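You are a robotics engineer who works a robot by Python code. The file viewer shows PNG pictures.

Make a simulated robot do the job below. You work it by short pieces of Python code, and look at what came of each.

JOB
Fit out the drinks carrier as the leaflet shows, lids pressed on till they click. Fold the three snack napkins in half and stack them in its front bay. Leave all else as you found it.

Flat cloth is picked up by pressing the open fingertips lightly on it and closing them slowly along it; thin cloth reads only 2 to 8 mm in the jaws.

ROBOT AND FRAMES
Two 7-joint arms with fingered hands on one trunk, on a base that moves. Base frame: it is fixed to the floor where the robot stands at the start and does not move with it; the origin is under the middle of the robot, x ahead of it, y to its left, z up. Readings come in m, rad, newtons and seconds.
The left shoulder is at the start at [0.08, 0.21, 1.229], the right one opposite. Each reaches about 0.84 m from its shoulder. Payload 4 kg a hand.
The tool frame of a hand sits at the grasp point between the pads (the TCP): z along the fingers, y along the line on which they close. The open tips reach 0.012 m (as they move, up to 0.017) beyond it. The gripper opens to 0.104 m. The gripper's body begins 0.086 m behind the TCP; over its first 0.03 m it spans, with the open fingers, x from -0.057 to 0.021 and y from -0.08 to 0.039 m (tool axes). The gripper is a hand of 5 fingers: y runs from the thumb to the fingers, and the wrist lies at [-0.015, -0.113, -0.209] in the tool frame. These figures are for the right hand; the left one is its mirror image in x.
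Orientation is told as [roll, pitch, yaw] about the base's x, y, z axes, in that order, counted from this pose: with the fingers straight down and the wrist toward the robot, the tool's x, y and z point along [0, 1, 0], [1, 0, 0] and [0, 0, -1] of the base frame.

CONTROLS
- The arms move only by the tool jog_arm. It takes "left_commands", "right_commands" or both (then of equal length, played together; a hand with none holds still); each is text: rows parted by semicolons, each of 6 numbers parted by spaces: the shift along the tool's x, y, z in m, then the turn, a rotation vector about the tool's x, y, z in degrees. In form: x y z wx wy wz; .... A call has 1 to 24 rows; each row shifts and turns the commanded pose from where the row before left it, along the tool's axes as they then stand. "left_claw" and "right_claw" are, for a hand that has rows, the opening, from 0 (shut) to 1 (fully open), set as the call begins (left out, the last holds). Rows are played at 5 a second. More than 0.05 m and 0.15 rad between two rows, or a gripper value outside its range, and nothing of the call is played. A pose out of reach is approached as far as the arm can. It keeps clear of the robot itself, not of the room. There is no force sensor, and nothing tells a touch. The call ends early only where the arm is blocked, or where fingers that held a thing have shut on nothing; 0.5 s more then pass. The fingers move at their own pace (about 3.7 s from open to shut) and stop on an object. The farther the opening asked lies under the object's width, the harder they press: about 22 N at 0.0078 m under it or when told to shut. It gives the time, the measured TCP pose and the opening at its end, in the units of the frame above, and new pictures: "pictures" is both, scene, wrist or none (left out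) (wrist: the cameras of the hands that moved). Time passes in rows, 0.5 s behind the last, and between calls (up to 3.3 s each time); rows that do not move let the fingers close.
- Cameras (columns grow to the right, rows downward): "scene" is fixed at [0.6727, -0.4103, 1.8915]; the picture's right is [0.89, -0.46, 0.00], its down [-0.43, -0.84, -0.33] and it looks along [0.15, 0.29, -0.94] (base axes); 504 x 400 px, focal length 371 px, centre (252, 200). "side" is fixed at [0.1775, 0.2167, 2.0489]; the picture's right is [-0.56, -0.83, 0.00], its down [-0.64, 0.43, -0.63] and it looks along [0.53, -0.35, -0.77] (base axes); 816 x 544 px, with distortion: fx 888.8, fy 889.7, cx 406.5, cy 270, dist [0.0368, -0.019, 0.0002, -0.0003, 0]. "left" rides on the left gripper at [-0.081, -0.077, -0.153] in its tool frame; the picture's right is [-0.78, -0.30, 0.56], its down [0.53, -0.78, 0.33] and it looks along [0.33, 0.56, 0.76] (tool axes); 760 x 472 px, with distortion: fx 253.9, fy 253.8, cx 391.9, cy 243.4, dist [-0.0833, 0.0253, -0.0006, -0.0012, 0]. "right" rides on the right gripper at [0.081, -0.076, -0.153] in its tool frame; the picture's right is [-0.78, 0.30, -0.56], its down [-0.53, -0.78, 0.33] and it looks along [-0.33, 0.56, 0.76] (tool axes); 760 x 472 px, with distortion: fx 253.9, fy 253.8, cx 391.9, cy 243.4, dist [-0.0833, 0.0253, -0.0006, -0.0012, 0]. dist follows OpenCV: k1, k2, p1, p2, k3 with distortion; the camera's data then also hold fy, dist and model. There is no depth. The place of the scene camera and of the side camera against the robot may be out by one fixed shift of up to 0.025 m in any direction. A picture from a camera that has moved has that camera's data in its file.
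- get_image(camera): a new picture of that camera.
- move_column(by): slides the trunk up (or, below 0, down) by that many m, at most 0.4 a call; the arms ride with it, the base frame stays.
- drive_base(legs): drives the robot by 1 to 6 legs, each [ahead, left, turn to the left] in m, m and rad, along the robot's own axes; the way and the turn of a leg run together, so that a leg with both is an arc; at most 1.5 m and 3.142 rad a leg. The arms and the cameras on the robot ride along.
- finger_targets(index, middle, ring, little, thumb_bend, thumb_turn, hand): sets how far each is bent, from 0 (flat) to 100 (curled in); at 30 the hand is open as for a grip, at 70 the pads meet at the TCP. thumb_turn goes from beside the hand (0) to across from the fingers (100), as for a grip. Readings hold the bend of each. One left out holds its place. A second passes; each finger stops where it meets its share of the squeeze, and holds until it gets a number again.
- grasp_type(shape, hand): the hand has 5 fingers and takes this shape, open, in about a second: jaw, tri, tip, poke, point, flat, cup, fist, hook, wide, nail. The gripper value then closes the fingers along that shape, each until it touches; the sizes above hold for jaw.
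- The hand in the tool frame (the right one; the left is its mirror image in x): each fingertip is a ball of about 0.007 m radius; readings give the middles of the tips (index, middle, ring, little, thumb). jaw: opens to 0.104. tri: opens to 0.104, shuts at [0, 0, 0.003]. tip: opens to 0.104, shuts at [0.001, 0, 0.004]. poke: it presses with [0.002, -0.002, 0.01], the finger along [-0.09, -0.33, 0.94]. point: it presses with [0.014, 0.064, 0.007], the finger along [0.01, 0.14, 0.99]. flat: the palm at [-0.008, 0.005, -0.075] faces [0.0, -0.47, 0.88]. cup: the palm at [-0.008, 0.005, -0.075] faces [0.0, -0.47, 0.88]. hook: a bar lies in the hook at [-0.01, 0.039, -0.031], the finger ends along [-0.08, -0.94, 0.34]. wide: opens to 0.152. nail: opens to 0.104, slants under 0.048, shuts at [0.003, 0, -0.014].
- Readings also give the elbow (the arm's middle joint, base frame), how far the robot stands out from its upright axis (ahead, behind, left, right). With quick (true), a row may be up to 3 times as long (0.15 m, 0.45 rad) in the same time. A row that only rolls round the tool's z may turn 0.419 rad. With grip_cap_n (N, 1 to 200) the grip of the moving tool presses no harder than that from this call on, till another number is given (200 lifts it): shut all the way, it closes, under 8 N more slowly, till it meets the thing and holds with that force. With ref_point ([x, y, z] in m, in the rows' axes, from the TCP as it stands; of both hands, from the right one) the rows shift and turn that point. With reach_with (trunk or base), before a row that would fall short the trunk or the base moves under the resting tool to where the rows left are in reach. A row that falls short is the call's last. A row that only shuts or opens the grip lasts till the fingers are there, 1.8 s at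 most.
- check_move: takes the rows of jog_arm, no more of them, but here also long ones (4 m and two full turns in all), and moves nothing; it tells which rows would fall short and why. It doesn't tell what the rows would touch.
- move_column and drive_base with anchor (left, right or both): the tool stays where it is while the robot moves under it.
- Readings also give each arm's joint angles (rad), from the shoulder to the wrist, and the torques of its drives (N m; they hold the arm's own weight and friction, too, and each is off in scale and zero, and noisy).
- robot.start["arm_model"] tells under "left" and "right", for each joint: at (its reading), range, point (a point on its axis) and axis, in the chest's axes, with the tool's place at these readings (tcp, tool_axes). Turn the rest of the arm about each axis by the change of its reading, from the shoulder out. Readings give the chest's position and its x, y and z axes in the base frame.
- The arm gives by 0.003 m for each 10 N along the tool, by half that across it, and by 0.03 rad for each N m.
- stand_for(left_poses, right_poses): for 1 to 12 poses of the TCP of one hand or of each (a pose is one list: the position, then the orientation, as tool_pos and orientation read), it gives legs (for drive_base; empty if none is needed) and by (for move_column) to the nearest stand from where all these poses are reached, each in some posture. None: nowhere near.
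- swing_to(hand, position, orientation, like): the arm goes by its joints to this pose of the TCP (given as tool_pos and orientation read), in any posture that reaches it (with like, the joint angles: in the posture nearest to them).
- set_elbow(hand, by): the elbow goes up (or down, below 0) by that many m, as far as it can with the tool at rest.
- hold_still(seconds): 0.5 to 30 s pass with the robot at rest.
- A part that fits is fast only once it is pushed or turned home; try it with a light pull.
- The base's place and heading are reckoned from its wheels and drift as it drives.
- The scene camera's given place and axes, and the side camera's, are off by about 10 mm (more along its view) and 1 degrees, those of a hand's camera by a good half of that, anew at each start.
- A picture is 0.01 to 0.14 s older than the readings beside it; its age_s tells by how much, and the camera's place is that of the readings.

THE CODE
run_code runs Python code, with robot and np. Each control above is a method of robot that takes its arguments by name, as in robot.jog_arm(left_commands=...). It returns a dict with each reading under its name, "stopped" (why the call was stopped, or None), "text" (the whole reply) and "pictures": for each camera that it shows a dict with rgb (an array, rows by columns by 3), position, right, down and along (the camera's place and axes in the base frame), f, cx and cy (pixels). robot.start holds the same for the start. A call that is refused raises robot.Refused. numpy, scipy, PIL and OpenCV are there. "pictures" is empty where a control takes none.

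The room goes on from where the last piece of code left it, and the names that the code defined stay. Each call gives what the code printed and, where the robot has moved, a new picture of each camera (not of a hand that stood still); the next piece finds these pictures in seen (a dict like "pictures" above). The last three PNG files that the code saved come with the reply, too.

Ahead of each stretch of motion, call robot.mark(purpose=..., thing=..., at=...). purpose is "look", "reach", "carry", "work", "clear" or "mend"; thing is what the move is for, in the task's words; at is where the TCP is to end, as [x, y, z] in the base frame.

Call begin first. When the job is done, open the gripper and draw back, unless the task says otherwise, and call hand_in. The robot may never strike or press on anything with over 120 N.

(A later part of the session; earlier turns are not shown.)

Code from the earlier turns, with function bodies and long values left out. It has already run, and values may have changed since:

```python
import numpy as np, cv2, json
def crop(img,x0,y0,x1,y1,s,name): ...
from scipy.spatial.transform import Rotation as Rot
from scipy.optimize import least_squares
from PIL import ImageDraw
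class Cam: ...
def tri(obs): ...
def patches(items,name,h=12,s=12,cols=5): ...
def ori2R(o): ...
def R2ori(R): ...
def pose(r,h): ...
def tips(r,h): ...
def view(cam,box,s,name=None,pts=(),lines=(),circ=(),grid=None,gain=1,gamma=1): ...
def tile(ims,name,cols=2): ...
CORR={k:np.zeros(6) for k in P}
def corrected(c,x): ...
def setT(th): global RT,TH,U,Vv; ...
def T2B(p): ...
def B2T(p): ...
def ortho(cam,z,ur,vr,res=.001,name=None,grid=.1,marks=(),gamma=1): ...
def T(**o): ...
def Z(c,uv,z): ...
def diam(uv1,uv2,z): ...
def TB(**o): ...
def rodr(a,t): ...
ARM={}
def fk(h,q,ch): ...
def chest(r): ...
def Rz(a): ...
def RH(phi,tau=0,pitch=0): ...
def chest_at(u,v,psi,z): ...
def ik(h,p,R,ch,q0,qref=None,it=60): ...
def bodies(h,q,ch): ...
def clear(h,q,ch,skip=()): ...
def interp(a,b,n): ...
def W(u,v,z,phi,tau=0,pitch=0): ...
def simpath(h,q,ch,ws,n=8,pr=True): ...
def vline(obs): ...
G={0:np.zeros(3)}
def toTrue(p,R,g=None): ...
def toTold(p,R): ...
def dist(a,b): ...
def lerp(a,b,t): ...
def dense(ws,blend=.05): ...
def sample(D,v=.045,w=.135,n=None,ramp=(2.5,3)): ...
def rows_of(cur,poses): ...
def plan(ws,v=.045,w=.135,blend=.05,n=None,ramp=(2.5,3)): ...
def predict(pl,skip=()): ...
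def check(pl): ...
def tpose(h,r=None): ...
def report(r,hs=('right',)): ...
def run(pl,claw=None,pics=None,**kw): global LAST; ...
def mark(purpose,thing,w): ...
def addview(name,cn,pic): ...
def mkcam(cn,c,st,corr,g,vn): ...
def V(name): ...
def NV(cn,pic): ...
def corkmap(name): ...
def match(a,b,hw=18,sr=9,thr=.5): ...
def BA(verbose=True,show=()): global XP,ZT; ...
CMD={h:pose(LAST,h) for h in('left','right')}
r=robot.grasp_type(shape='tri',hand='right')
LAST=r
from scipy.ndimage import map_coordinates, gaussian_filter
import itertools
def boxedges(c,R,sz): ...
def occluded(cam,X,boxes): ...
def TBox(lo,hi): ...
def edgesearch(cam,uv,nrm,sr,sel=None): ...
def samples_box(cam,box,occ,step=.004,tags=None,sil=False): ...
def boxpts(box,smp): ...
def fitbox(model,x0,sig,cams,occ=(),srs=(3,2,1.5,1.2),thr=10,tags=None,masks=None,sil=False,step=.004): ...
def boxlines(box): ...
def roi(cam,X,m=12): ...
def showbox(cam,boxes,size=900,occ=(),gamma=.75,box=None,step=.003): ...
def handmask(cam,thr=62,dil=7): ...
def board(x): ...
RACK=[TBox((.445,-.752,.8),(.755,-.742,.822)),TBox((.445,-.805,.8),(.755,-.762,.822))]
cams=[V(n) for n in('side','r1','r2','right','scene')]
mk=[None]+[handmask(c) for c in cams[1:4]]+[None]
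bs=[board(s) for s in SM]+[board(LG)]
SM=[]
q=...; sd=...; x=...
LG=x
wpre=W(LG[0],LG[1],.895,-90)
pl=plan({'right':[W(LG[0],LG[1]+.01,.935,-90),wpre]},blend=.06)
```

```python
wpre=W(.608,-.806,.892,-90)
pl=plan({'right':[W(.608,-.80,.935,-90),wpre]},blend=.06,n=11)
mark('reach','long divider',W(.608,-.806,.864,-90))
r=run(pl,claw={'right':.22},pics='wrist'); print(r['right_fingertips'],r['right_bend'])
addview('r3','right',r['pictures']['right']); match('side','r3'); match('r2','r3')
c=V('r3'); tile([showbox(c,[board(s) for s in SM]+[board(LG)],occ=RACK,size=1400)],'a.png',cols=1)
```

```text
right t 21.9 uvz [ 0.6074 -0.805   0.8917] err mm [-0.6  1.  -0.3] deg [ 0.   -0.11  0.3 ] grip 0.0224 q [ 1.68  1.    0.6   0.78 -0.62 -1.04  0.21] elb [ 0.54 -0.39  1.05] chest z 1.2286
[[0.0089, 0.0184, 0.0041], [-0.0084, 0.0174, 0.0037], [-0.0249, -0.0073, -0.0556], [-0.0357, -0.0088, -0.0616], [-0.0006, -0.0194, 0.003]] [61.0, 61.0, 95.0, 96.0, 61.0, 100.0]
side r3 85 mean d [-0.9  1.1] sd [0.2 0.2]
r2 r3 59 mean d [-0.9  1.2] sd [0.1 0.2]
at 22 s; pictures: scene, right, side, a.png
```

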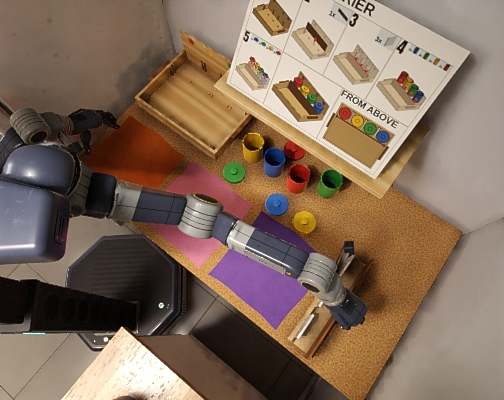

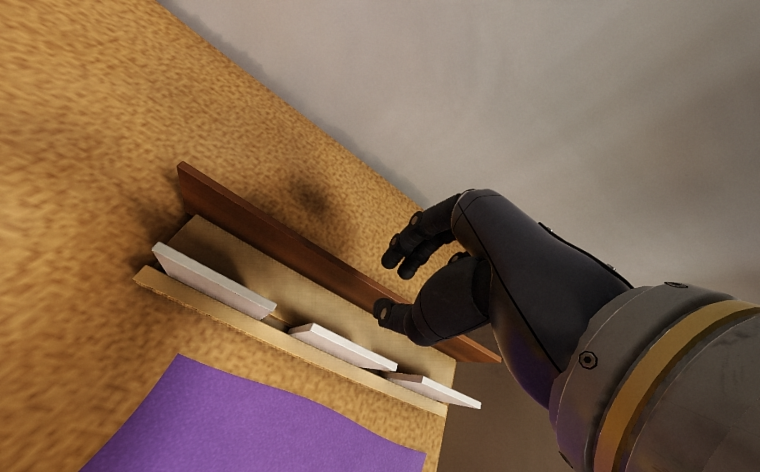

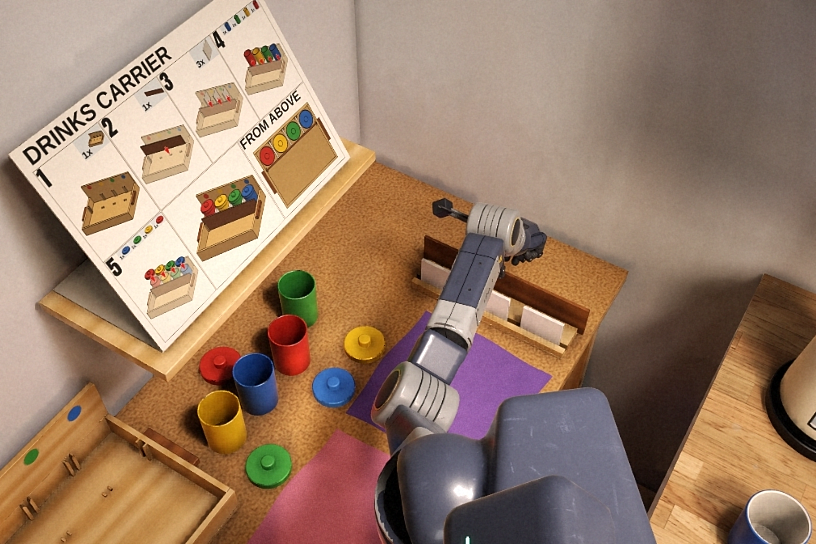

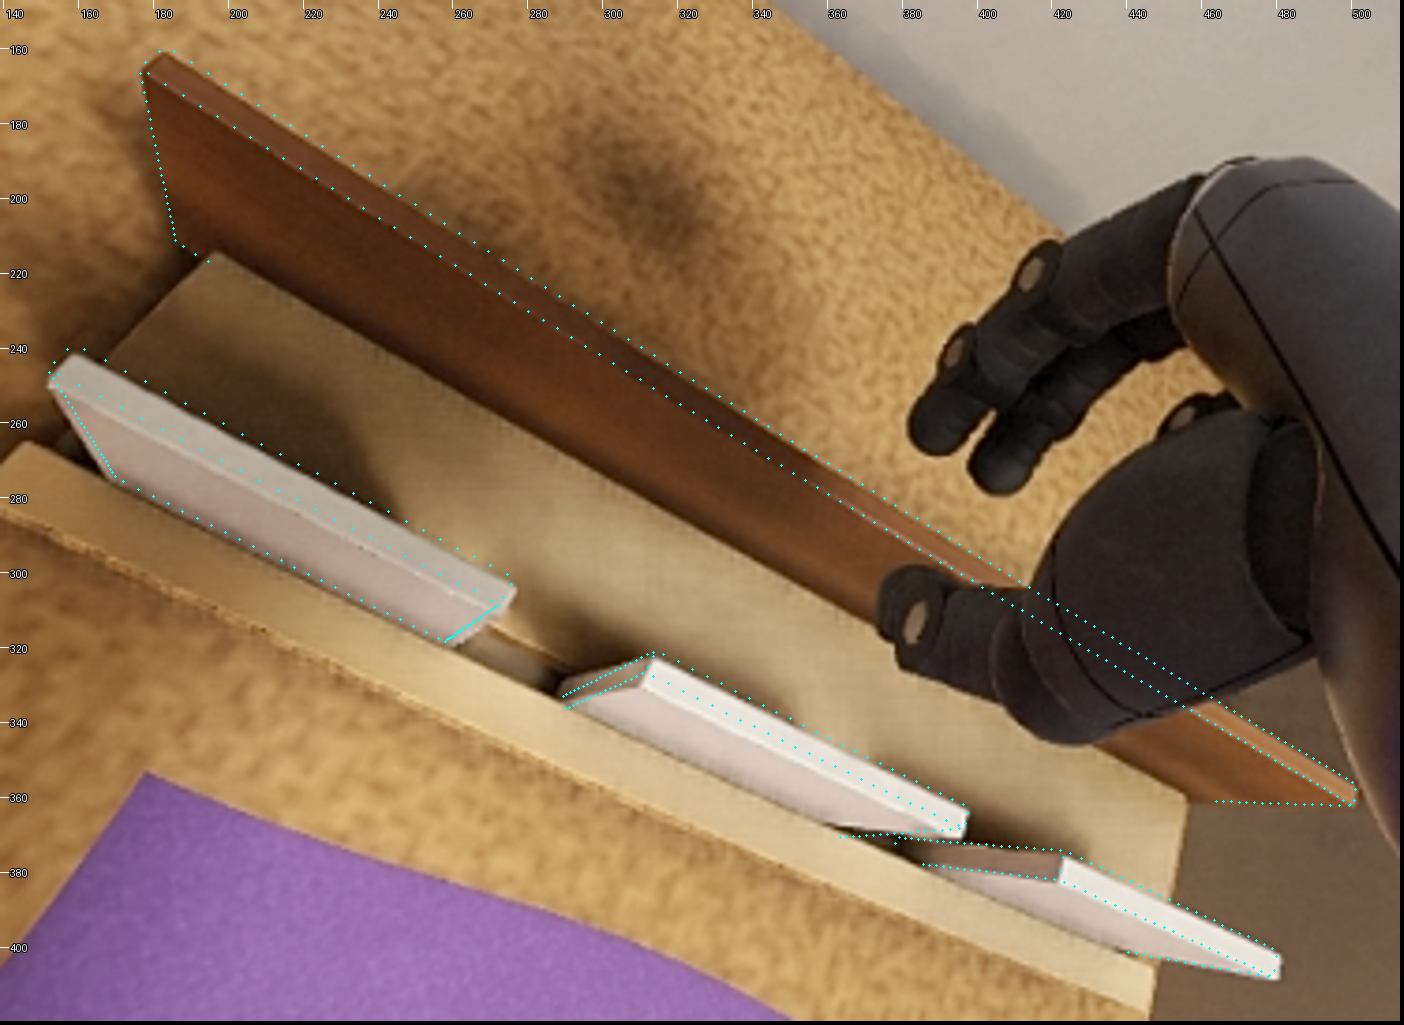

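```python
BA(False); print(ZT,G,CORR['right'])
cams=[V(n) for n in('side','r1','r2','r3','right','scene')]; mk=[None]+[handmask(c) for c in cams[1:5]]+[None]
SM=[]
for u in(.708,.608,.508):
    x,sd,q=fitbox(board,[u,-.756,.8735,0,0,.073,.07,.006],[.005,.005,.005,1,.5,.005,.0001,.0001],cams,RACK+[board([uu,-.756,.8735,0,0,.073,.07,.006]) for uu in(.708,.608,.508) if uu!=u],masks=mk,step=.002,sil=True,srs=(2,1.5,1.2)); SM.append(x); print(np.round(x,4),q)
x,sd,q=fitbox(board,LG,[.005,.005,.005,1,1,.005,.0001,.0001],cams,RACK+[board(s) for s in SM],masks=mk,sil=True); LG=x; print(np.round(x,4),q)
wg=W(LG[0],LG[1]-.0005,.864,-90)
r=run(plan({'right':[wg]},n=4))
def hold(h,n): return {h:[CMD[h]]*n}
r=run(hold('right',3),claw={'right':0},pics='wrist'); print(r['right_fingertips'],r['right_bend'])
```

```text
0.8000787022743802 {0: array([0., 0., 0.]), 1: array([ 0.00276079, -0.00393462, -0.00291351])} [-0.00022765  0.00257621 -0.00537614 -0.00451007 -0.00137452 -0.00239269]
[ 0.7078 -0.7556  0.8742 -0.1927  0.2339  0.073   0.07    0.0056] (545, 0.14)
[ 0.6078 -0.7556  0.8741 -0.3207  0.1231  0.0734  0.07    0.0054] (515, 0.16)
[ 0.5082 -0.7552  0.8743 -0.1835 -0.4369  0.0716  0.07    0.006 ] (439, 0.17)
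[ 0.6079 -0.8057  0.8736 -0.0619  0.2045  0.3215  0.07    0.0055] (509, 0.09)
right t 22.9 uvz [ 0.6074 -0.8056  0.8642] err mm [-0.5  0.7  0.2] deg [ 0.   -0.11  0.3 ] grip 0.0224 q [ 1.69  0.98  0.6   0.72 -0.63 -0.97  0.24] elb [ 0.54 -0.39  1.05] chest z 1.2286
right t 24.9 uvz [ 0.6072 -0.8058  0.864 ] err mm [-0.7  0.4 -0. ] deg [ 0.   -0.11  0.18] grip 0.0 q [ 1.69  0.98  0.6   0.72 -0.63 -0.97  0.24] elb [ 0.54 -0.39  1.05] chest z 1.2286
[[0.0104, 0.0058, 0.0044], [-0.0062, 0.0075, 0.0039], [-0.0246, -0.0073, -0.063], [-0.0362, -0.0073, -0.0693], [0.001, -0.0082, 0.0024]] [70.0, 70.0, 100.0, 100.0, 68.0, 100.0]
at 25 s; pictures: scene, right, side
```

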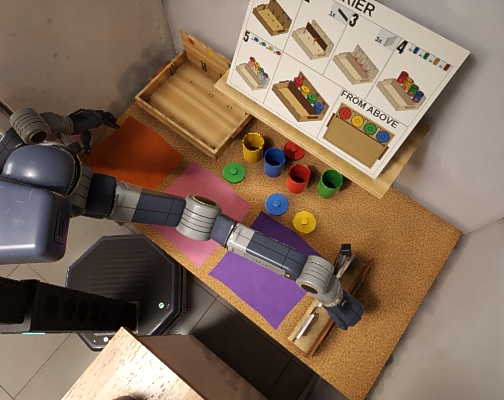

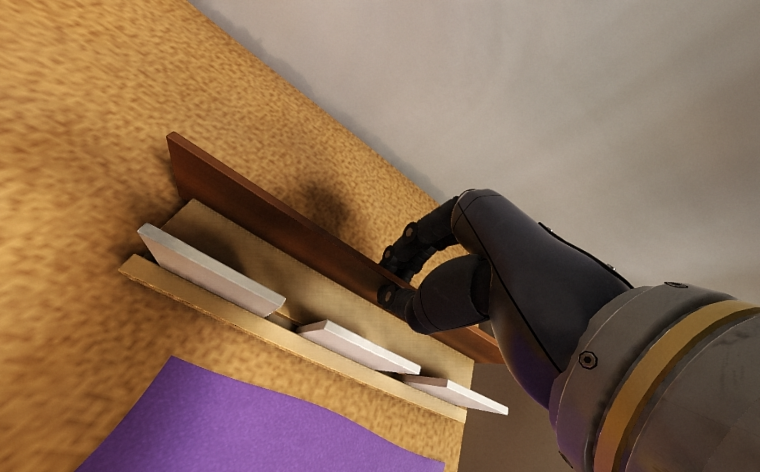

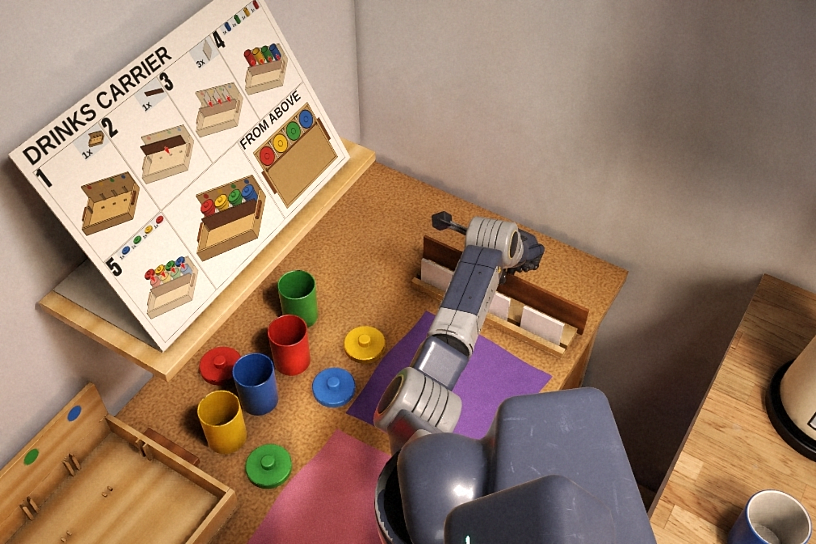

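```python
addview('r4','right',r['pictures']['right']); c=V('r4')
def ttips(r,h):
    p,R=toTrue(*pose(r,h)); return p+np.array(r[h+'_fingertips'])@R.T
tile([view(c,(350,210,470,340),9,gamma=.5,circ=[(t,.007) for t in ttips(r,'right')[[0,1,4]]]),view(V('r3'),(350,210,470,340),9,gamma=.5)],'a.png')
print(r['text'])
x,sd,q=fitbox(board,LG,[.005,.005,.005,1,3,.0001,.0001,.0001],[c,NV('side',seen['side'])],RACK+[board(s) for s in SM],masks=[handmask(c),None],sil=True); print(np.round(x,4),q)
```

```text
time_s: 24.9
left_tool_pos: [0.5013, 0.281, 0.9001]
left_orientation: [0.0, 0.002, 0.438]
left_grip_width: 0.1036
left_shape: jaw
left_bend: [30.0, 30.0, 30.0, 30.0, 30.0, 97.0]
left_fingertips: [[-0.0055, 0.0574, 0.0034], [0.0106, 0.0588, 0.0042], [0.0282, 0.0598, -0.0001], [0.0428, 0.0571, -0.0188], [0.0002, -0.0585, 0.0022]]
left_joint angles: [-0.632, 0.379, -0.321, 1.737, -0.045, -1.471, 0.262]
left_joint torques: [-1.41, 9.14, -0.02, 6.53, -0.15, 0.85, -0.15]
left_elbow: [0.142, 0.216, 0.943]
right_tool_pos: [0.8883, -0.4717, 0.864]
right_orientation: [0.002, 0.0, -1.131]
right_grip_width: 0.0
right_shape: tri
right_bend: [70.0, 70.0, 100.0, 100.0, 68.0, 100.0]
right_fingertips: [[0.0104, 0.0058, 0.0044], [-0.0062, 0.0075, 0.0039], [-0.0246, -0.0073, -0.063], [-0.0362, -0.0073, -0.0693], [0.001, -0.0082, 0.0024]]
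right_joint angles: [1.689, 0.979, 0.602, 0.719, -0.628, -0.967, 0.237]
right_joint torques: [-0.89, 16.07, -1.96, 5.64, -0.16, 0.76, 0.09]
right_elbow: [0.654, -0.128, 1.048]
right joints allow a turn about the tool's z of: [0.698, -0.698]
trunk travel left (down, up): [-0.604, 0.236]
robot x, y, heading: [0.2204, 0.0029, 1.133]
stands out: [0.45, 0.27, 0.3, 0.85]
chest position: [0.2225, 0.0037, 1.2286]
chest axes: [[0.422, 0.9066, -0.0007], [-0.9066, 0.422, 0.0024], [0.0024, -0.0004, 1.0]]
[ 0.6089 -0.8048  0.874  -0.0632 -0.0195  0.3215  0.07    0.0055] (170, 0.08)
at 25 s; pictures: none, as the robot has not moved
```

View /workdir/runs/start0/a.png

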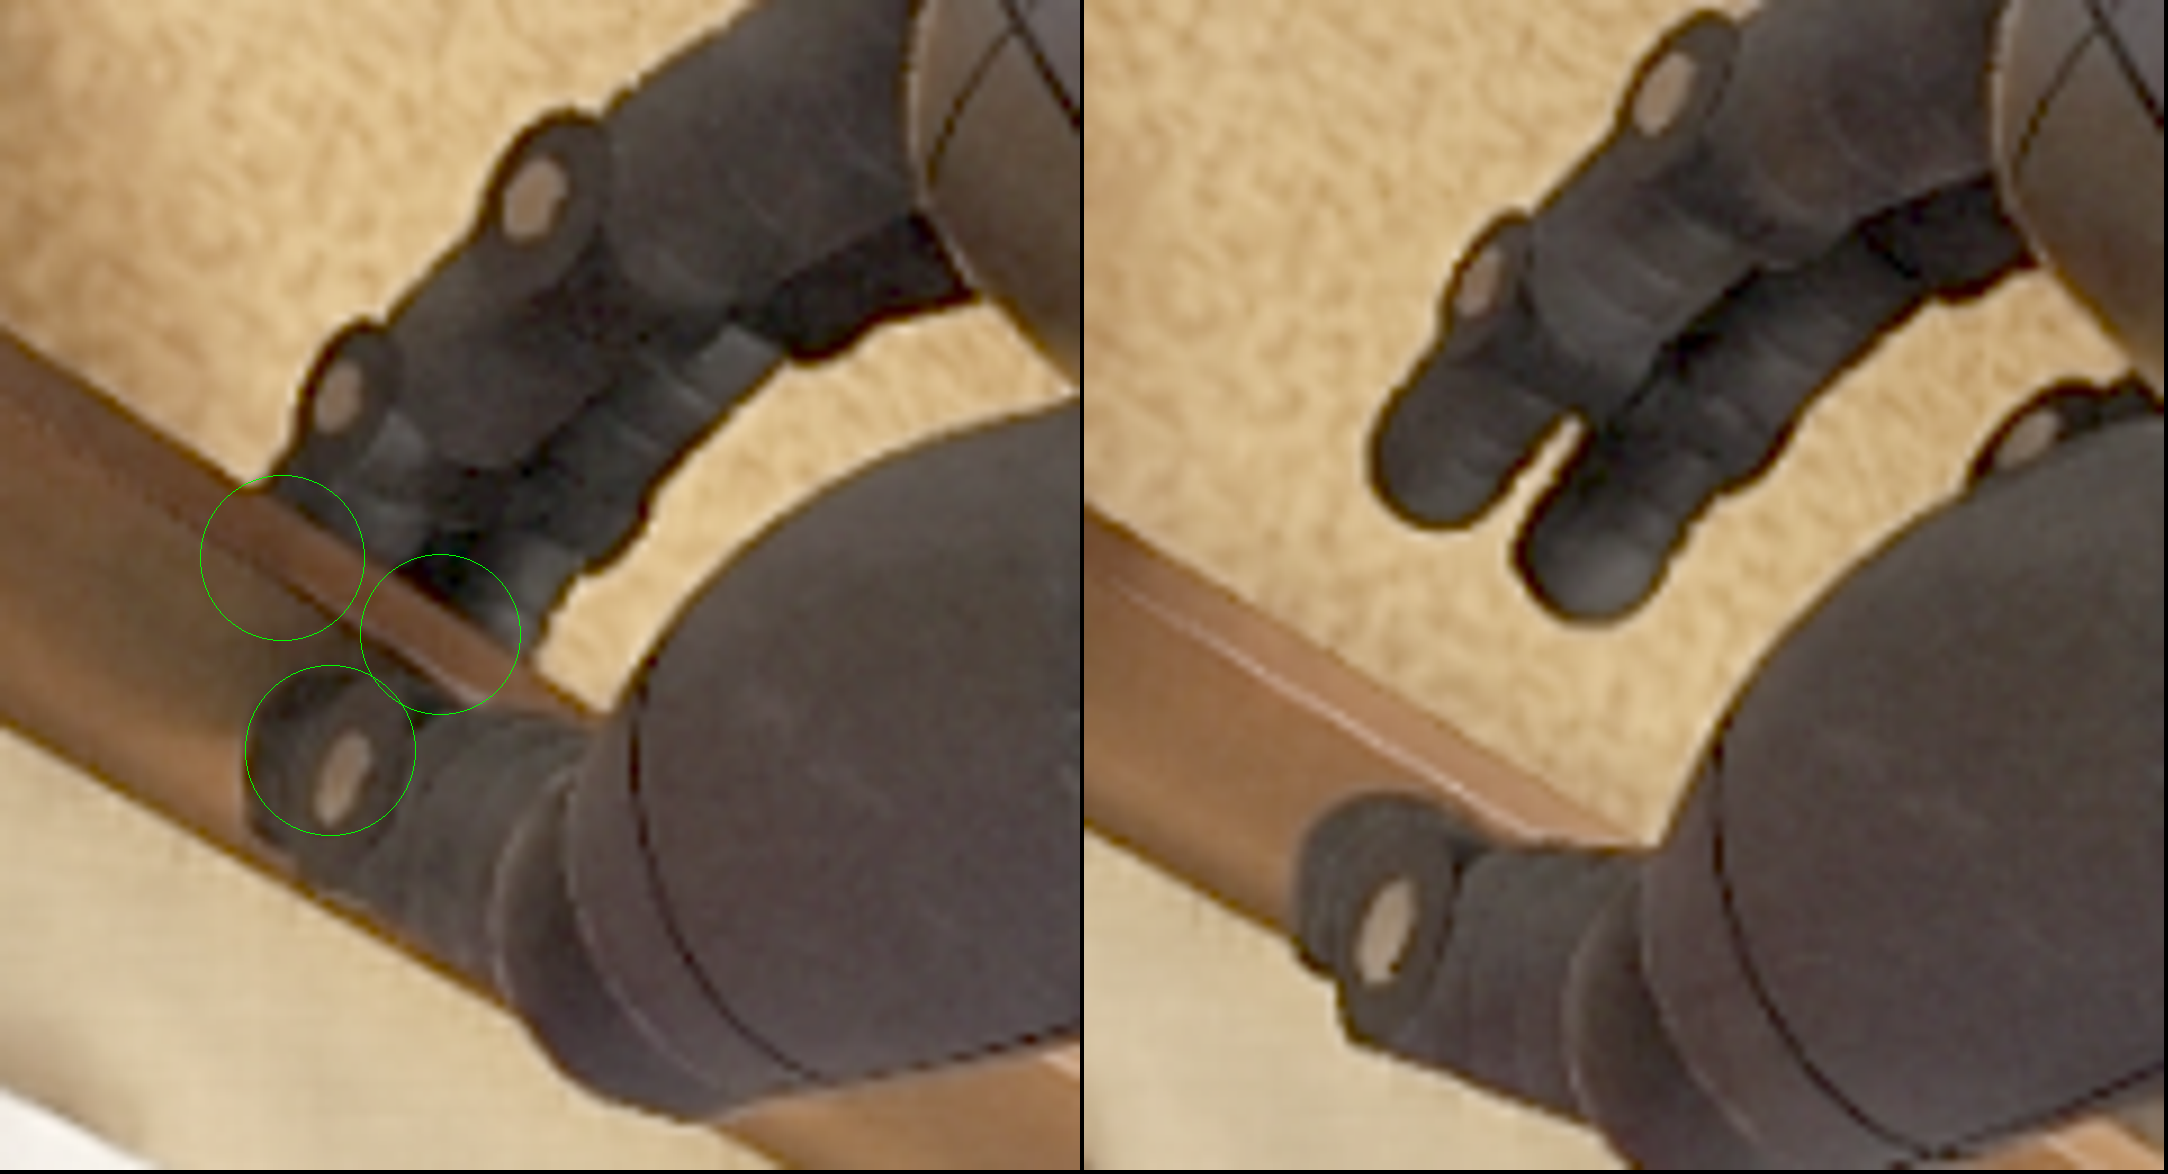

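```python
mark('carry','long divider',W(.93,-.073,.868,0))
r=run(plan({'right':[W(LG[0],LG[1]-.0005,.95,-90)]},v=.025),pics='wrist'); print(r['right_fingertips'],r['right_bend'])
addview('r5','right',r['pictures']['right']); c=V('r5'); match('side','r5')
x0=LG.copy(); x0[2]+=.086
x,sd,q=fitbox(board,x0,[.005,.005,.005,2,5,.0001,.0001,.0001],[c,NV('side',robot.get_image(camera='side')['pictures']['side'])],[],masks=[handmask(c),None],sil=True,srs=(6,4,2,1.5)); print(np.round(x,4),q)
tile([showbox(c,[board(x)],size=1400)],'a.png',cols=1)
```

```text
right t 26.6 uvz [ 0.6073 -0.8051  0.9505] err mm [-0.6  1.2  0.5] deg [ 0.   -0.11  0.3 ] grip 0.0 q [ 1.66  1.08  0.59  0.86 -0.62 -1.18  0.16] elb [ 0.55 -0.4   1.07] chest z 1.2286
[[0.0104, 0.0058, 0.0044], [-0.0062, 0.0075, 0.0039], [-0.0249, -0.0041, -0.0659], [-0.0365, -0.0058, -0.0704], [0.0022, -0.0075, 0.0013]] [70.0, 70.0, 100.0, 100.0, 68.0, 100.0]
side r5 96 mean d [-0.4  0.3] sd [0.1 0.1]
[ 0.6105 -0.8058  0.9579  0.6625  3.0395  0.3237  0.0665  0.0055] (303, 0.21)
at 27 s; pictures: scene, right, side, a.png
```

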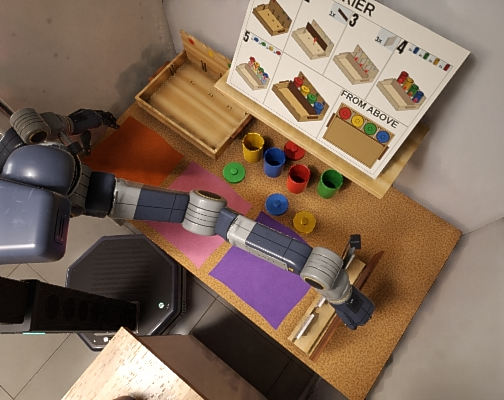

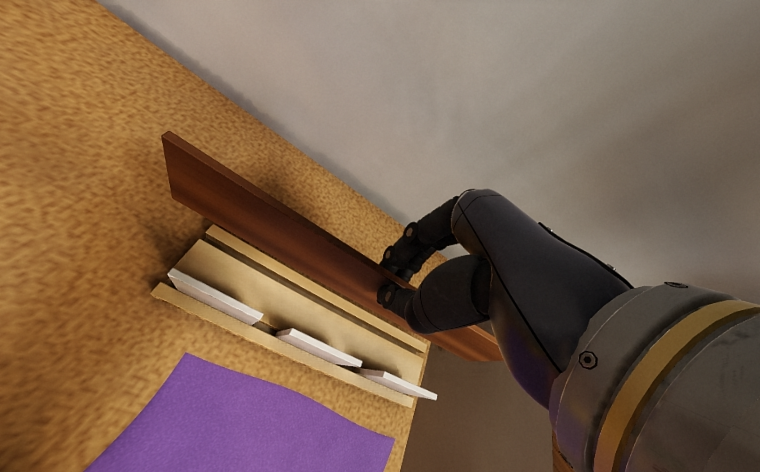

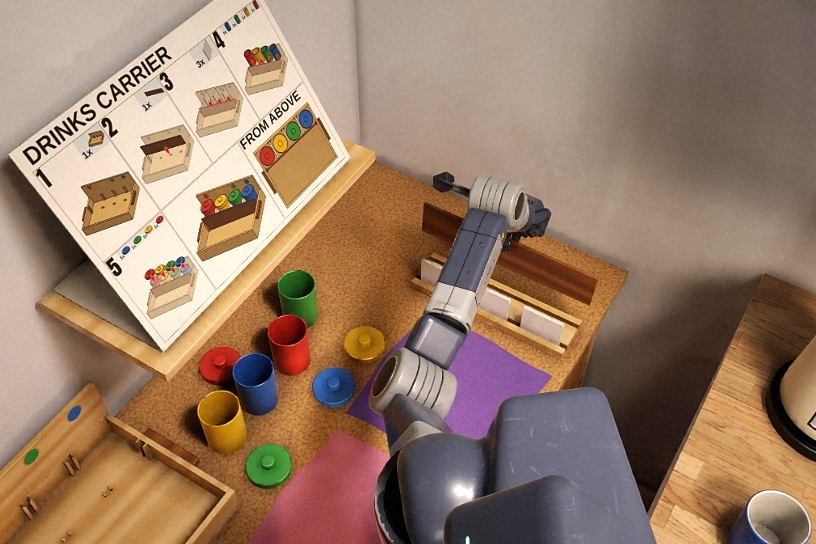

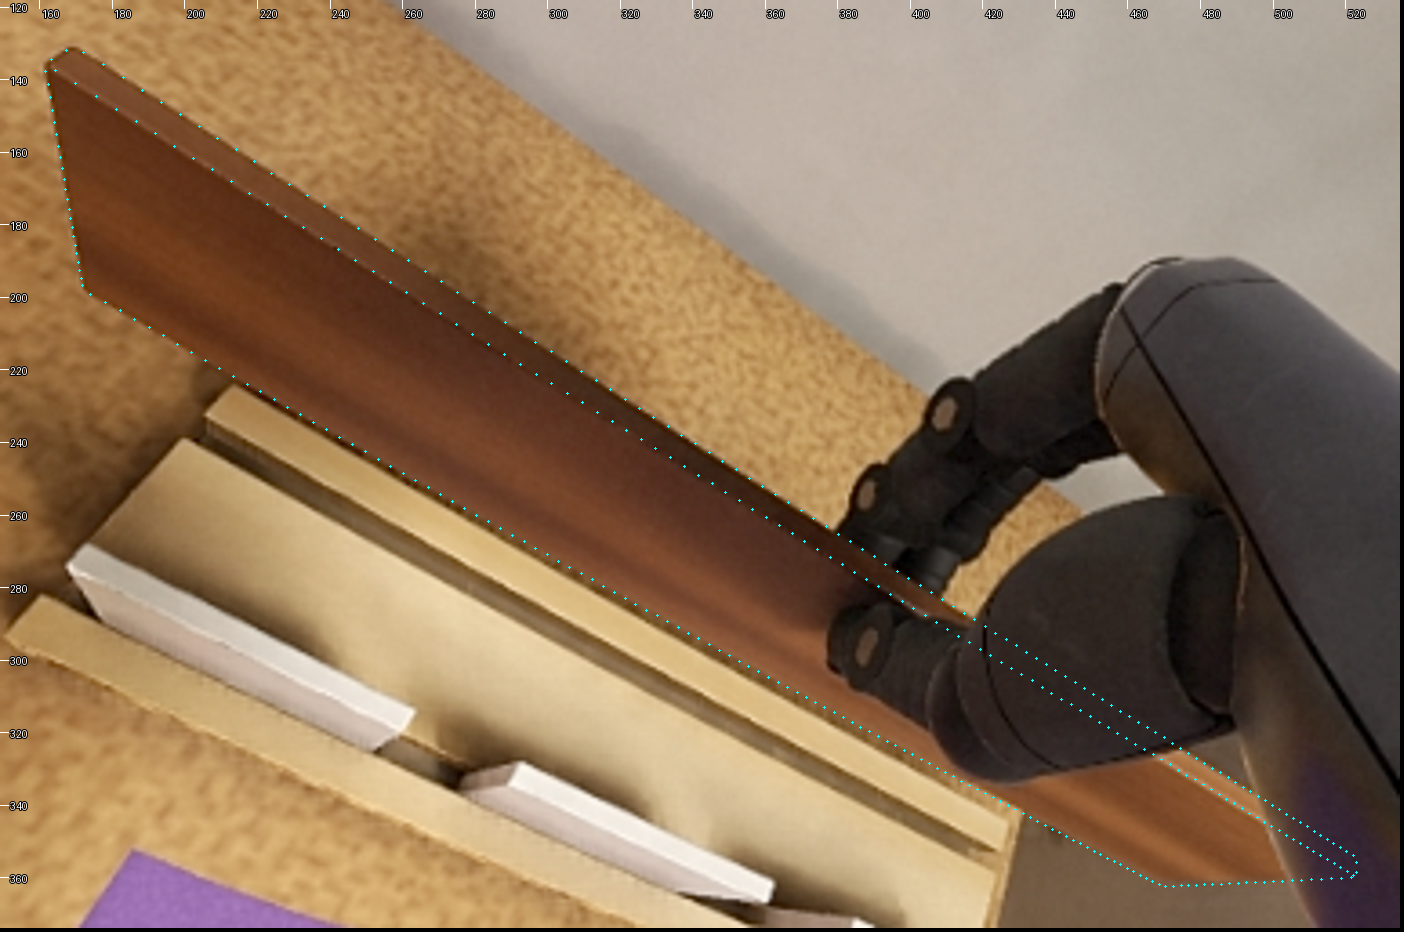

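```python
def fitmulti(model,x0,sig,cams,occ=(),srs=(3,2,1.5,1.2),thr=10,masks=None,step=.004,selfocc=True):
    """model(x,ci)-> list of (box,tags,sil); robust only on the edges"""
    x0=np.array(x0,float); sig=np.array(sig,float); x=x0.copy()
    for sr in srs:
        data=[]
        for ci,cam in enumerate(cams):
            ms=model(x,ci)
            for bi,(bx,tags,sil) in enumerate(ms):
                if tags=='none': continue
                smp=samples_box(cam,bx,list(occ)+([m[0] for j,m in enumerate(ms) if j!=bi] if selfocc else []),step,tags,sil)
                if not smp: continue
                X,Tn=boxpts(bx,smp); uv=cam.proj(X); t=cam.proj(X+1e-4*Tn)-uv; t/=np.linalg.norm(t,axis=1,keepdims=True); nr=np.stack([-t[:,1],t[:,0]],1)
                off,st=edgesearch(cam,uv,nr,sr); ok=st>thr
                if masks and masks[ci] is not None: ok&=~masks[ci][uv[:,1].astype(int),uv[:,0].astype(int)]
                if ok.any():
                    L=(X[ok]-bx[0])@bx[1]/np.array(bx[2]); data.append((ci,bi,L,(uv+nr*off[:,None])[ok],nr[ok]))
        def res(x):
            ms={ci:model(x,ci) for ci in range(len(cams))}
            return np.concatenate([((cams[ci].proj(ms[ci][bi][0][0]+(L*np.array(ms[ci][bi][0][2]))@ms[ci][bi][0][1].T)-q)*n).sum(1) for ci,bi,L,q,n in data])
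        sc=max(.4,sr/4)
        def f(x):
            e=res(x)/sc; return np.r_[np.sign(e)*np.sqrt(np.log1p(e*e))*.5,(x-x0)/sig]
        o=least_squares(f,x,x_scale=sig,max_nfev=20); x=o.x
    sd=np.sqrt(np.diag(np.linalg.inv(o.jac.T@o.jac))); e=res(x)
    return x,sd,(len(e),round(float(np.median(abs(e))),2))
def b6(x,sz=None):
    """top centre u v z, turn about z, lean about u, about v (deg), sizes along u, v, up"""
    sz=x[6:9] if sz is None else sz; R=RT@Rot.from_euler('zxy',x[3:6],degrees=True).as_matrix(); return T2B(x[:3])-R[:,2]*sz[2]/2,R,tuple(sz)
BA(False); c=V('r5'); sdv=NV('side',seen['side']); scv=NV('scene',seen['scene'])
x,sd,q=fitmulti(lambda x,ci:[(b6(x),None,True)],[.608,-.806,.959,.6,3,0,.3215,.006,.068],[.004,.004,.004,2,5,2,.0002,.0002,.003],[c,sdv,scv],masks=[handmask(c),handmask(sdv),handmask(scv)])
print(np.round(x,4),np.round(sd,4),q); HELD=x
tile([showbox(c,[b6(x)],size=900),showbox(sdv,[b6(x)],size=900)],'a.png')
# carrier: centre u,v, yaw, inner half u, inner half v, wall, top z, floor z, back top z, long slot u (from centre), guide gap
def carrier(x,ci=None):
    o=T2B([x[0],x[1],0]); R=RT@Rz(np.radians(x[2])); a,b,t,zt,zf,zb=x[3:9]
    def B(lo,hi): lo=np.array(lo);hi=np.array(hi); return o+R@((lo+hi)/2),R,tuple(hi-lo)
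    return [(B((-a-t,-b-t,.8),(-a,b+t,zt)),('-0+','+0+','--0'),False),(B((-a,-b-t,.8),(a,-b,zt)),('0++','0-+'),False),(B((-a,b,.8),(a,b+t,zt)),('0++','0-+'),False),(B((a,-b-t,.8),(a+t,b+t,zb)),('+0+','-+0','+-0'),False),(B((-a,-b,.79),(a,b,zf)),('0-+','0++'),False)]
cams=[V(n) for n in('side','l1','l2','left','scene')]; mk=[None]+[handmask(c) for c in cams[1:4]]+[None]
CAR,sd,q=fitmulti(carrier,[.887,-.0728,0,.12,.1625,.008,.851,.807,.932],[.003,.003,.5,.002,.002,.001,.002,.002,.002],cams,occ=[TBox((.808,-.712,1.11),(1.04,-.231,1.135)),TBox((.83,-.68,1.13),(1.04,-.255,1.4))],masks=mk,srs=(2,1.5,1.2))
print(np.round(CAR,4),np.round(sd,4),q)
cb=[m[0] for m in carrier(CAR)]
tile([showbox(cams[i],cb,occ=cb,size=1000) for i in(0,1)],'b.png')
```

```text
[ 0.6086 -0.8045  0.9595  1.1781  1.7201 -1.1602  0.3215  0.006   0.0672] [0.0003 0.0002 0.0004 0.064  0.2915 0.1351 0.0002 0.0002 0.0006] (407, 0.14)
[ 0.8868 -0.0727 -0.0912  0.1204  0.1624  0.0086  0.8518  0.8084  0.9334] [0.0002 0.0001 0.0322 0.0002 0.0001 0.0001 0.0002 0.0002 0.0002] (1879, 0.13)
at 27 s; pictures: a.png
```

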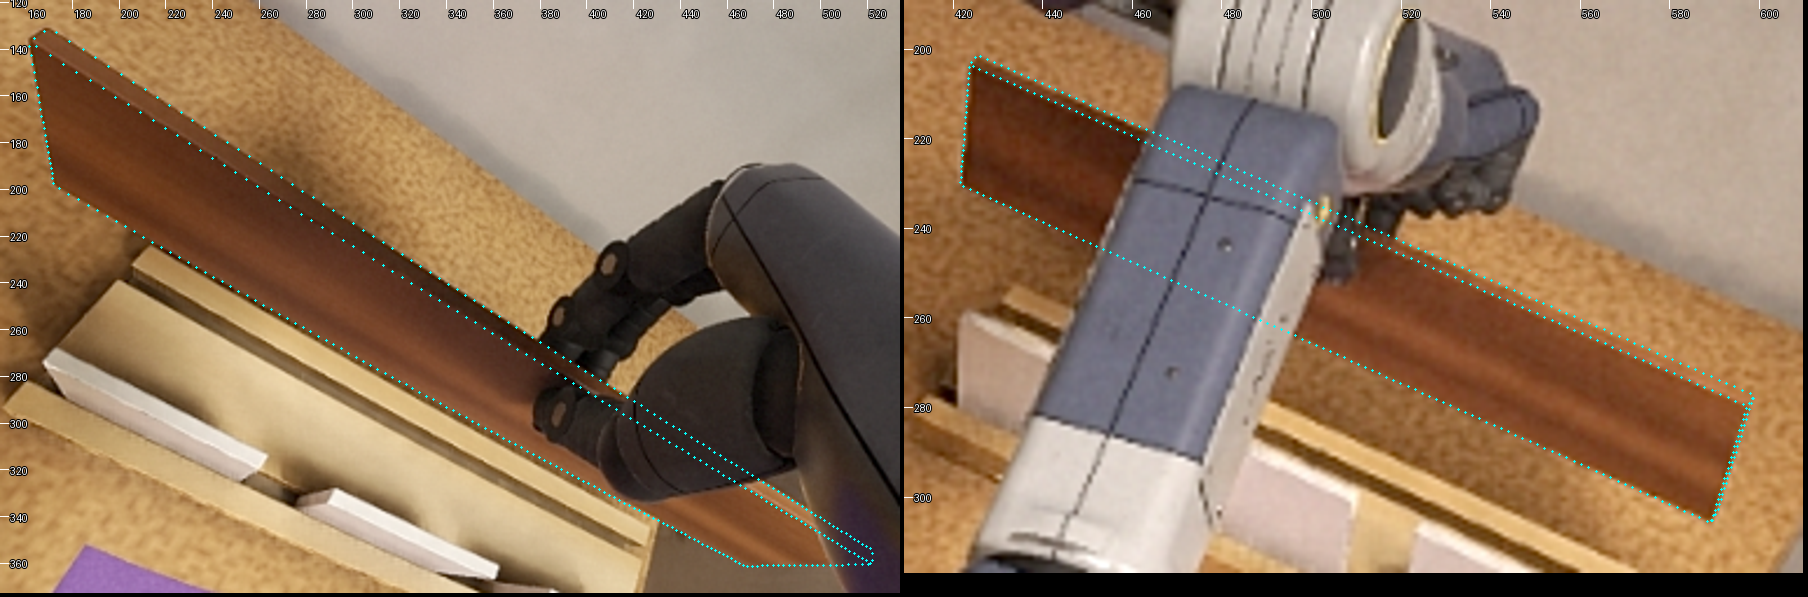

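```python
def rel(box,r=None,h='right'):
    p,R=toTrue(*pose(r or LAST,h)); return R.T@(box[0]-p),R.T@box[1],box[2]
def absb(rb,w): return w[0]+w[1]@rb[0],w[1]@rb[1],rb[2]
def tool_for(rb,c,Rb): R=Rb@rb[1].T; return c-R@rb[0],R
def xof(box): 
    c,R,sz=box; return np.r_[B2T(c+R[:,2]*sz[2]/2),Rot.from_matrix(RT.T@R).as_euler('zxy',degrees=True),sz]
RB=rel(b6(HELD)); print(RB)
SLOTU=.9305
Rgoal=RT@Rz(np.radians(90+CAR[2]))
def longat(zb,du=0,dv=0): return tool_for(RB,T2B([SLOTU+du,CAR[1]+dv,zb+RB[2][2]/2]),Rgoal)
wab=longat(.868)
def armgap(qr,ql,ct):
    A=bodies('right',qr,ct); B=bodies('left',ql,ct); p,R=fk('left',ql,ct)[:2]; B+=[('fing',p+R@[.015,.05,-.03],.04),('thumb',p+R@[0,-.05,-.02],.02)]
    return min((round(float(np.linalg.norm(a[1]-b[1])-a[2]-b[2]),3),a[0],b[0]) for a in A for b in B)
def predict(pl,skip=(),vb=False):
    ct=toTrue(*chest(LAST)); Q={h:np.array(LAST[h+'_joint angles']) for h in ARM}; n=len(next(iter(pl.values()))); cl={h:(9,) for h in pl}; worst={h:0 for h in pl}; gap=(9,)
    for i in range(n):
        for h in pl:
            Q[h],e=ik(h,*toTrue(*pl[h][i]),ct,Q[h]); worst[h]=max(worst[h],e); cl[h]=min(cl[h],clear(h,Q[h],ct,skip)+(i,))
            if vb: print(i,np.round(B2T(toTrue(*pl[h][i])[0]),3),np.round(Q[h],2),np.round(B2T(fk(h,Q[h],ct)[2][3]),2),clear(h,Q[h],ct,skip))
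        gap=min(gap,armgap(Q['right'],Q['left'],ct)+(i,))
    for h in pl:
        ps=fk(h,Q[h],ct)[2]; print(h,'rows',n,'ikerr',round(worst[h],4),'d',round(np.linalg.norm(ps[5]-ps[1]),3),'q',np.round(Q[h],2),'elb',np.round(B2T(ps[3]),2),'clear',cl[h])
    print('arms gap',gap)
pl=plan({'right':[W(.66,-.68,.97,-75),W(.77,-.25,.97,-20),W(.91,-.075,.955,0),wab]},blend=.12,v=.044); predict(pl,vb=True)
```

```text
(array([ 0.00190128, -0.00161192,  0.02462651]), array([[ 0.9997032 , -0.01597477, -0.01839331],
       [-0.01542011, -0.99943358,  0.02991219],
       [-0.01886073, -0.02961968, -0.99938328]]), (np.float64(0.32151250448684887), np.float64(0.006006367456048301), np.float64(0.06719904045520071)))
0 [ 0.611 -0.798  0.951] [ 1.64  1.06  0.58  0.89 -0.62 -1.19  0.16] [ 0.56 -0.4   1.07] (0.087, 'cam', 'shelf')
1 [ 0.621 -0.775  0.955] [ 1.58  1.01  0.59  1.02 -0.58 -1.25  0.1 ] [ 0.56 -0.39  1.05] (0.082, 'cam', 'shelf')
2 [ 0.636 -0.735  0.96 ] [ 1.49  0.93  0.6   1.2  -0.53 -1.33  0.02] [ 0.57 -0.36  1.03] (0.074, 'cam', 'shelf')
3 [ 0.65  -0.695  0.964] [ 1.4   0.85  0.6   1.36 -0.48 -1.41 -0.04] [ 0.57 -0.33  1.02] (0.067, 'cam', 'shelf')
4 [ 0.664 -0.654  0.967] [ 1.32  0.78  0.6   1.5  -0.43 -1.48 -0.08] [ 0.57 -0.31  1.  ] (0.063, 'cam', 'shelf')
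5 [ 0.676 -0.613  0.969] [ 1.24  0.71  0.59  1.62 -0.39 -1.55 -0.11] [ 0.56 -0.29  0.99] (0.06, 'cam', 'shelf')
6 [ 0.688 -0.572  0.97 ] [ 1.15  0.64  0.58  1.74 -0.34 -1.6  -0.12] [ 0.55 -0.27  0.98] (0.058, 'cam', 'shelf')
7 [ 0.698 -0.531  0.97 ] [ 1.07  0.57  0.57  1.84 -0.3  -1.65 -0.13] [ 0.54 -0.25  0.97] (0.058, 'cam', 'shelf')
8 [ 0.709 -0.489  0.97 ] [ 0.99  0.51  0.55  1.92 -0.27 -1.69 -0.11] [ 0.53 -0.23  0.96] (0.058, 'cam', 'shelf')
9 [ 0.719 -0.447  0.97 ] [ 0.91  0.46  0.52  1.99 -0.24 -1.72 -0.09] [ 0.51 -0.22  0.95] (0.058, 'cam', 'shelf')
10 [ 0.73  -0.406  0.97 ] [ 0.82  0.41  0.48  2.05 -0.23 -1.75 -0.06] [ 0.5  -0.21  0.95] (0.059, 'cam', 'shelf')
11 [ 0.741 -0.364  0.97 ] [ 0.74  0.38  0.44  2.08 -0.22 -1.77 -0.02] [ 0.49 -0.2   0.94] (0.059, 'cam', 'shelf')
12 [ 0.753 -0.323  0.97 ] [ 0.66  0.36  0.39  2.1  -0.23 -1.77  0.02] [ 0.49 -0.19  0.94] (0.047, 'palm', 'shelf')
13 [ 0.768 -0.283  0.969] [ 0.58  0.36  0.33  2.08 -0.24 -1.77  0.07] [ 0.48 -0.19  0.94] (0.033, 'palm', 'shelf')
14 [ 0.787 -0.245  0.968] [ 0.52  0.38  0.28  2.03 -0.25 -1.75  0.1 ] [ 0.49 -0.18  0.94] (0.018, 'palm', 'shelf')
15 [ 0.808 -0.207  0.966] [ 0.46  0.42  0.23  1.96 -0.25 -1.73  0.13] [ 0.5  -0.17  0.95] (0.005, 'palm', 'shelf')
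16 [ 0.832 -0.172  0.963] [ 0.42  0.48  0.2   1.86 -0.25 -1.69  0.16] [ 0.51 -0.17  0.95] (0.016, 'palm', 'shelf')
17 [ 0.859 -0.139  0.96 ] [ 0.38  0.54  0.17  1.74 -0.25 -1.63  0.17] [ 0.53 -0.16  0.96] (0.044, 'palm', 'shelf')
18 [ 0.887 -0.107  0.954] [ 0.36  0.61  0.14  1.6  -0.24 -1.56  0.18] [ 0.54 -0.15  0.97] (0.063, 'wrist', 'shelf')
19 [ 0.912 -0.084  0.944] [ 0.34  0.66  0.13  1.47 -0.24 -1.47  0.19] [ 0.55 -0.14  0.98] (0.075, 'wrist', 'shelf')
20 [ 0.927 -0.075  0.932] [ 0.34  0.67  0.12  1.38 -0.25 -1.4   0.21] [ 0.56 -0.14  0.98] (0.083, 'wrist', 'shelf')
21 [ 0.931 -0.074  0.926] [ 0.34  0.67  0.12  1.36 -0.25 -1.37  0.22] [ 0.56 -0.14  0.98] (0.084, 'wrist', 'shelf')
right rows 22 ikerr 0.0 d 0.441 q [ 0.34  0.67  0.12  1.36 -0.25 -1.37  0.22] elb [ 0.56 -0.14  0.98] clear (0.005, 'palm', 'shelf', 15)
arms gap (0.04, 'upper', 'cam', 20)
at 27 s; pictures: none, as the robot has not moved
```

```python
pl=plan({'right':[W(.66,-.68,.97,-75),W(.74,-.15,.965,-8),W(.91,-.074,.95,0),wab]},blend=.11,v=.046); predict(pl)
mark('carry','long divider',longat(.8085))
r=run(pl,pics='wrist'); print(r['right_fingertips'])
addview('r6','right',r['pictures']['right']); c=V('r6')
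hb=absb(RB,toTrue(*pose(r,'right'))); print(np.round(xof(hb),4))
tile([showbox(c,cb+[hb],occ=cb+[hb],size=1500)],'a.png',cols=1)
```

```text
right rows 22 ikerr 0.0 d 0.441 q [ 0.35  0.67  0.1   1.36 -0.25 -1.38  0.22] elb [ 0.56 -0.14  0.98] clear (0.056, 'palm', 'shelf', 15)
arms gap (0.042, 'upper', 'cam', 19)
right t 31.9 uvz [ 0.9313 -0.0733  0.9269] err mm [-0.1  0.9  0.6] deg [ 0.14  0.11 -0.03] grip 0.0011 q [ 0.35  0.66  0.11  1.38 -0.24 -1.39  0.22] elb [ 0.56 -0.14  0.98] chest z 1.2286
[[0.0091, 0.0058, 0.0033], [-0.0128, 0.005, 0.0035], [-0.0249, -0.0041, -0.0659], [-0.0365, -0.0058, -0.0704], [-0.0002, -0.0094, 0.003]]
[ 0.9305 -0.0719  0.9358 89.8761  0.1395  0.1074  0.3215  0.006   0.0672]
at 32 s; pictures: scene, right, side, a.png
```

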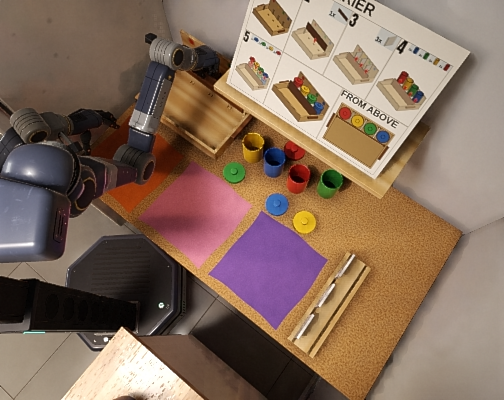

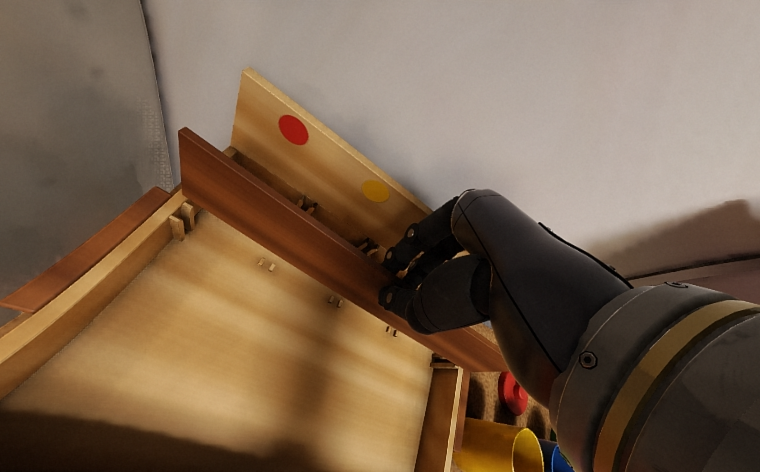

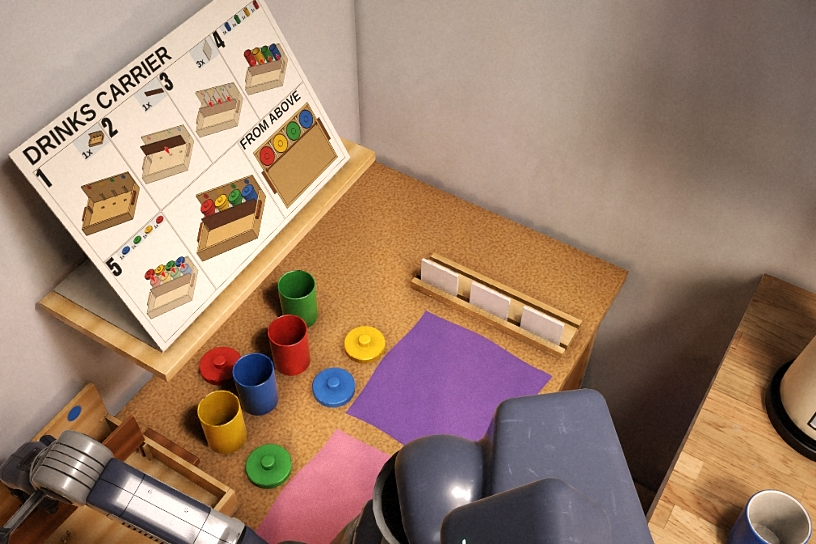

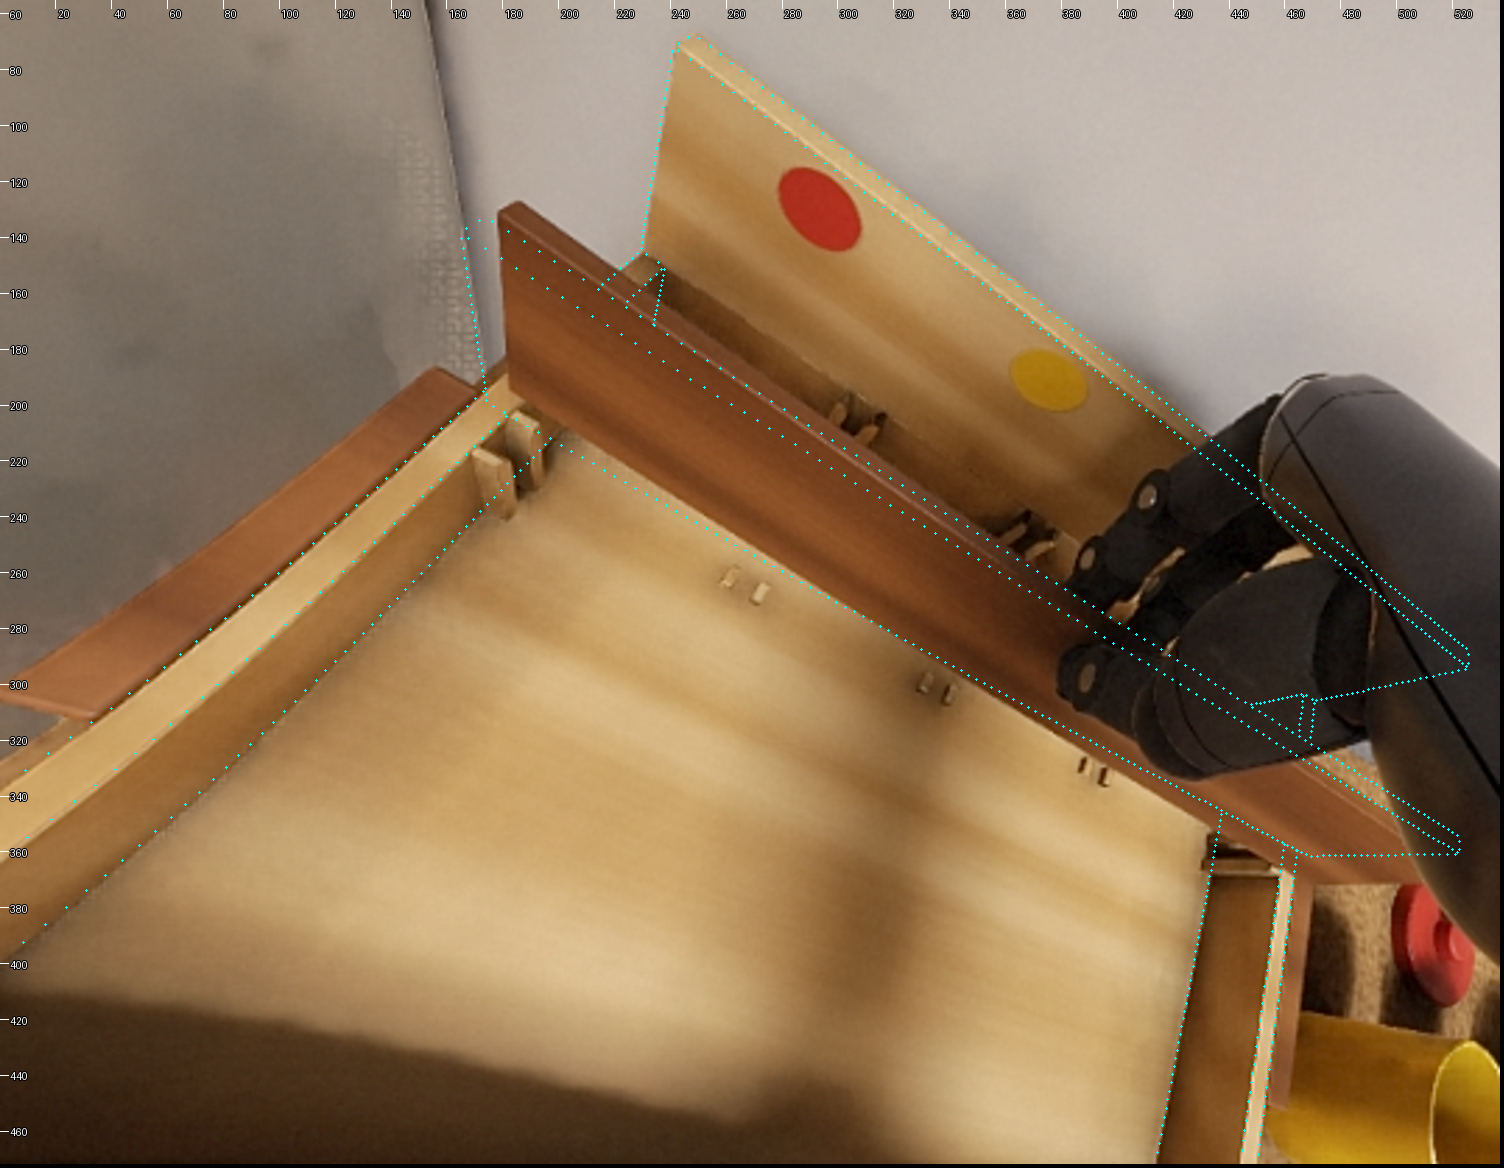

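```python
def snap(*names): return [NV(n,robot.get_image(camera=n)['pictures'][n]) for n in names]
lv,sdv,scv=snap('left','side','scene')
cams=[c,lv,sdv,scv]; mk=[handmask(k) for k in cams]
SHELF=[TBox((.808,-.712,1.11),(1.04,-.231,1.135)),TBox((.83,-.68,1.13),(1.04,-.255,1.4))]
x0=xof(hb); x0[3]-=3.3
x,sd,q=fitmulti(lambda x,ci:[(b6(x),None,True)],x0,[.004,.004,.004,3,5,3,.0002,.0002,.0005],cams,occ=SHELF,masks=mk,srs=(7,5,3,2,1.5))
print(np.round(x,4),np.round(sd,4),q); HELD=x
tile([showbox(k,[b6(x)],size=800) for k in cams],'a.png')
tile([view(c,(160,185,220,250),12,grid=10,gamma=.7),view(c,(420,335,480,385),12,grid=10,gamma=.6)],'b.png')
```

```text
[ 0.9296 -0.0719  0.9364 86.5494 -0.427   1.7999  0.3214  0.0059  0.0672] [0.0002 0.0002 0.0002 0.0636 0.1046 0.2172 0.0002 0.0002 0.0003] (439, 0.12)
at 32 s; pictures: a.png, b.png
```

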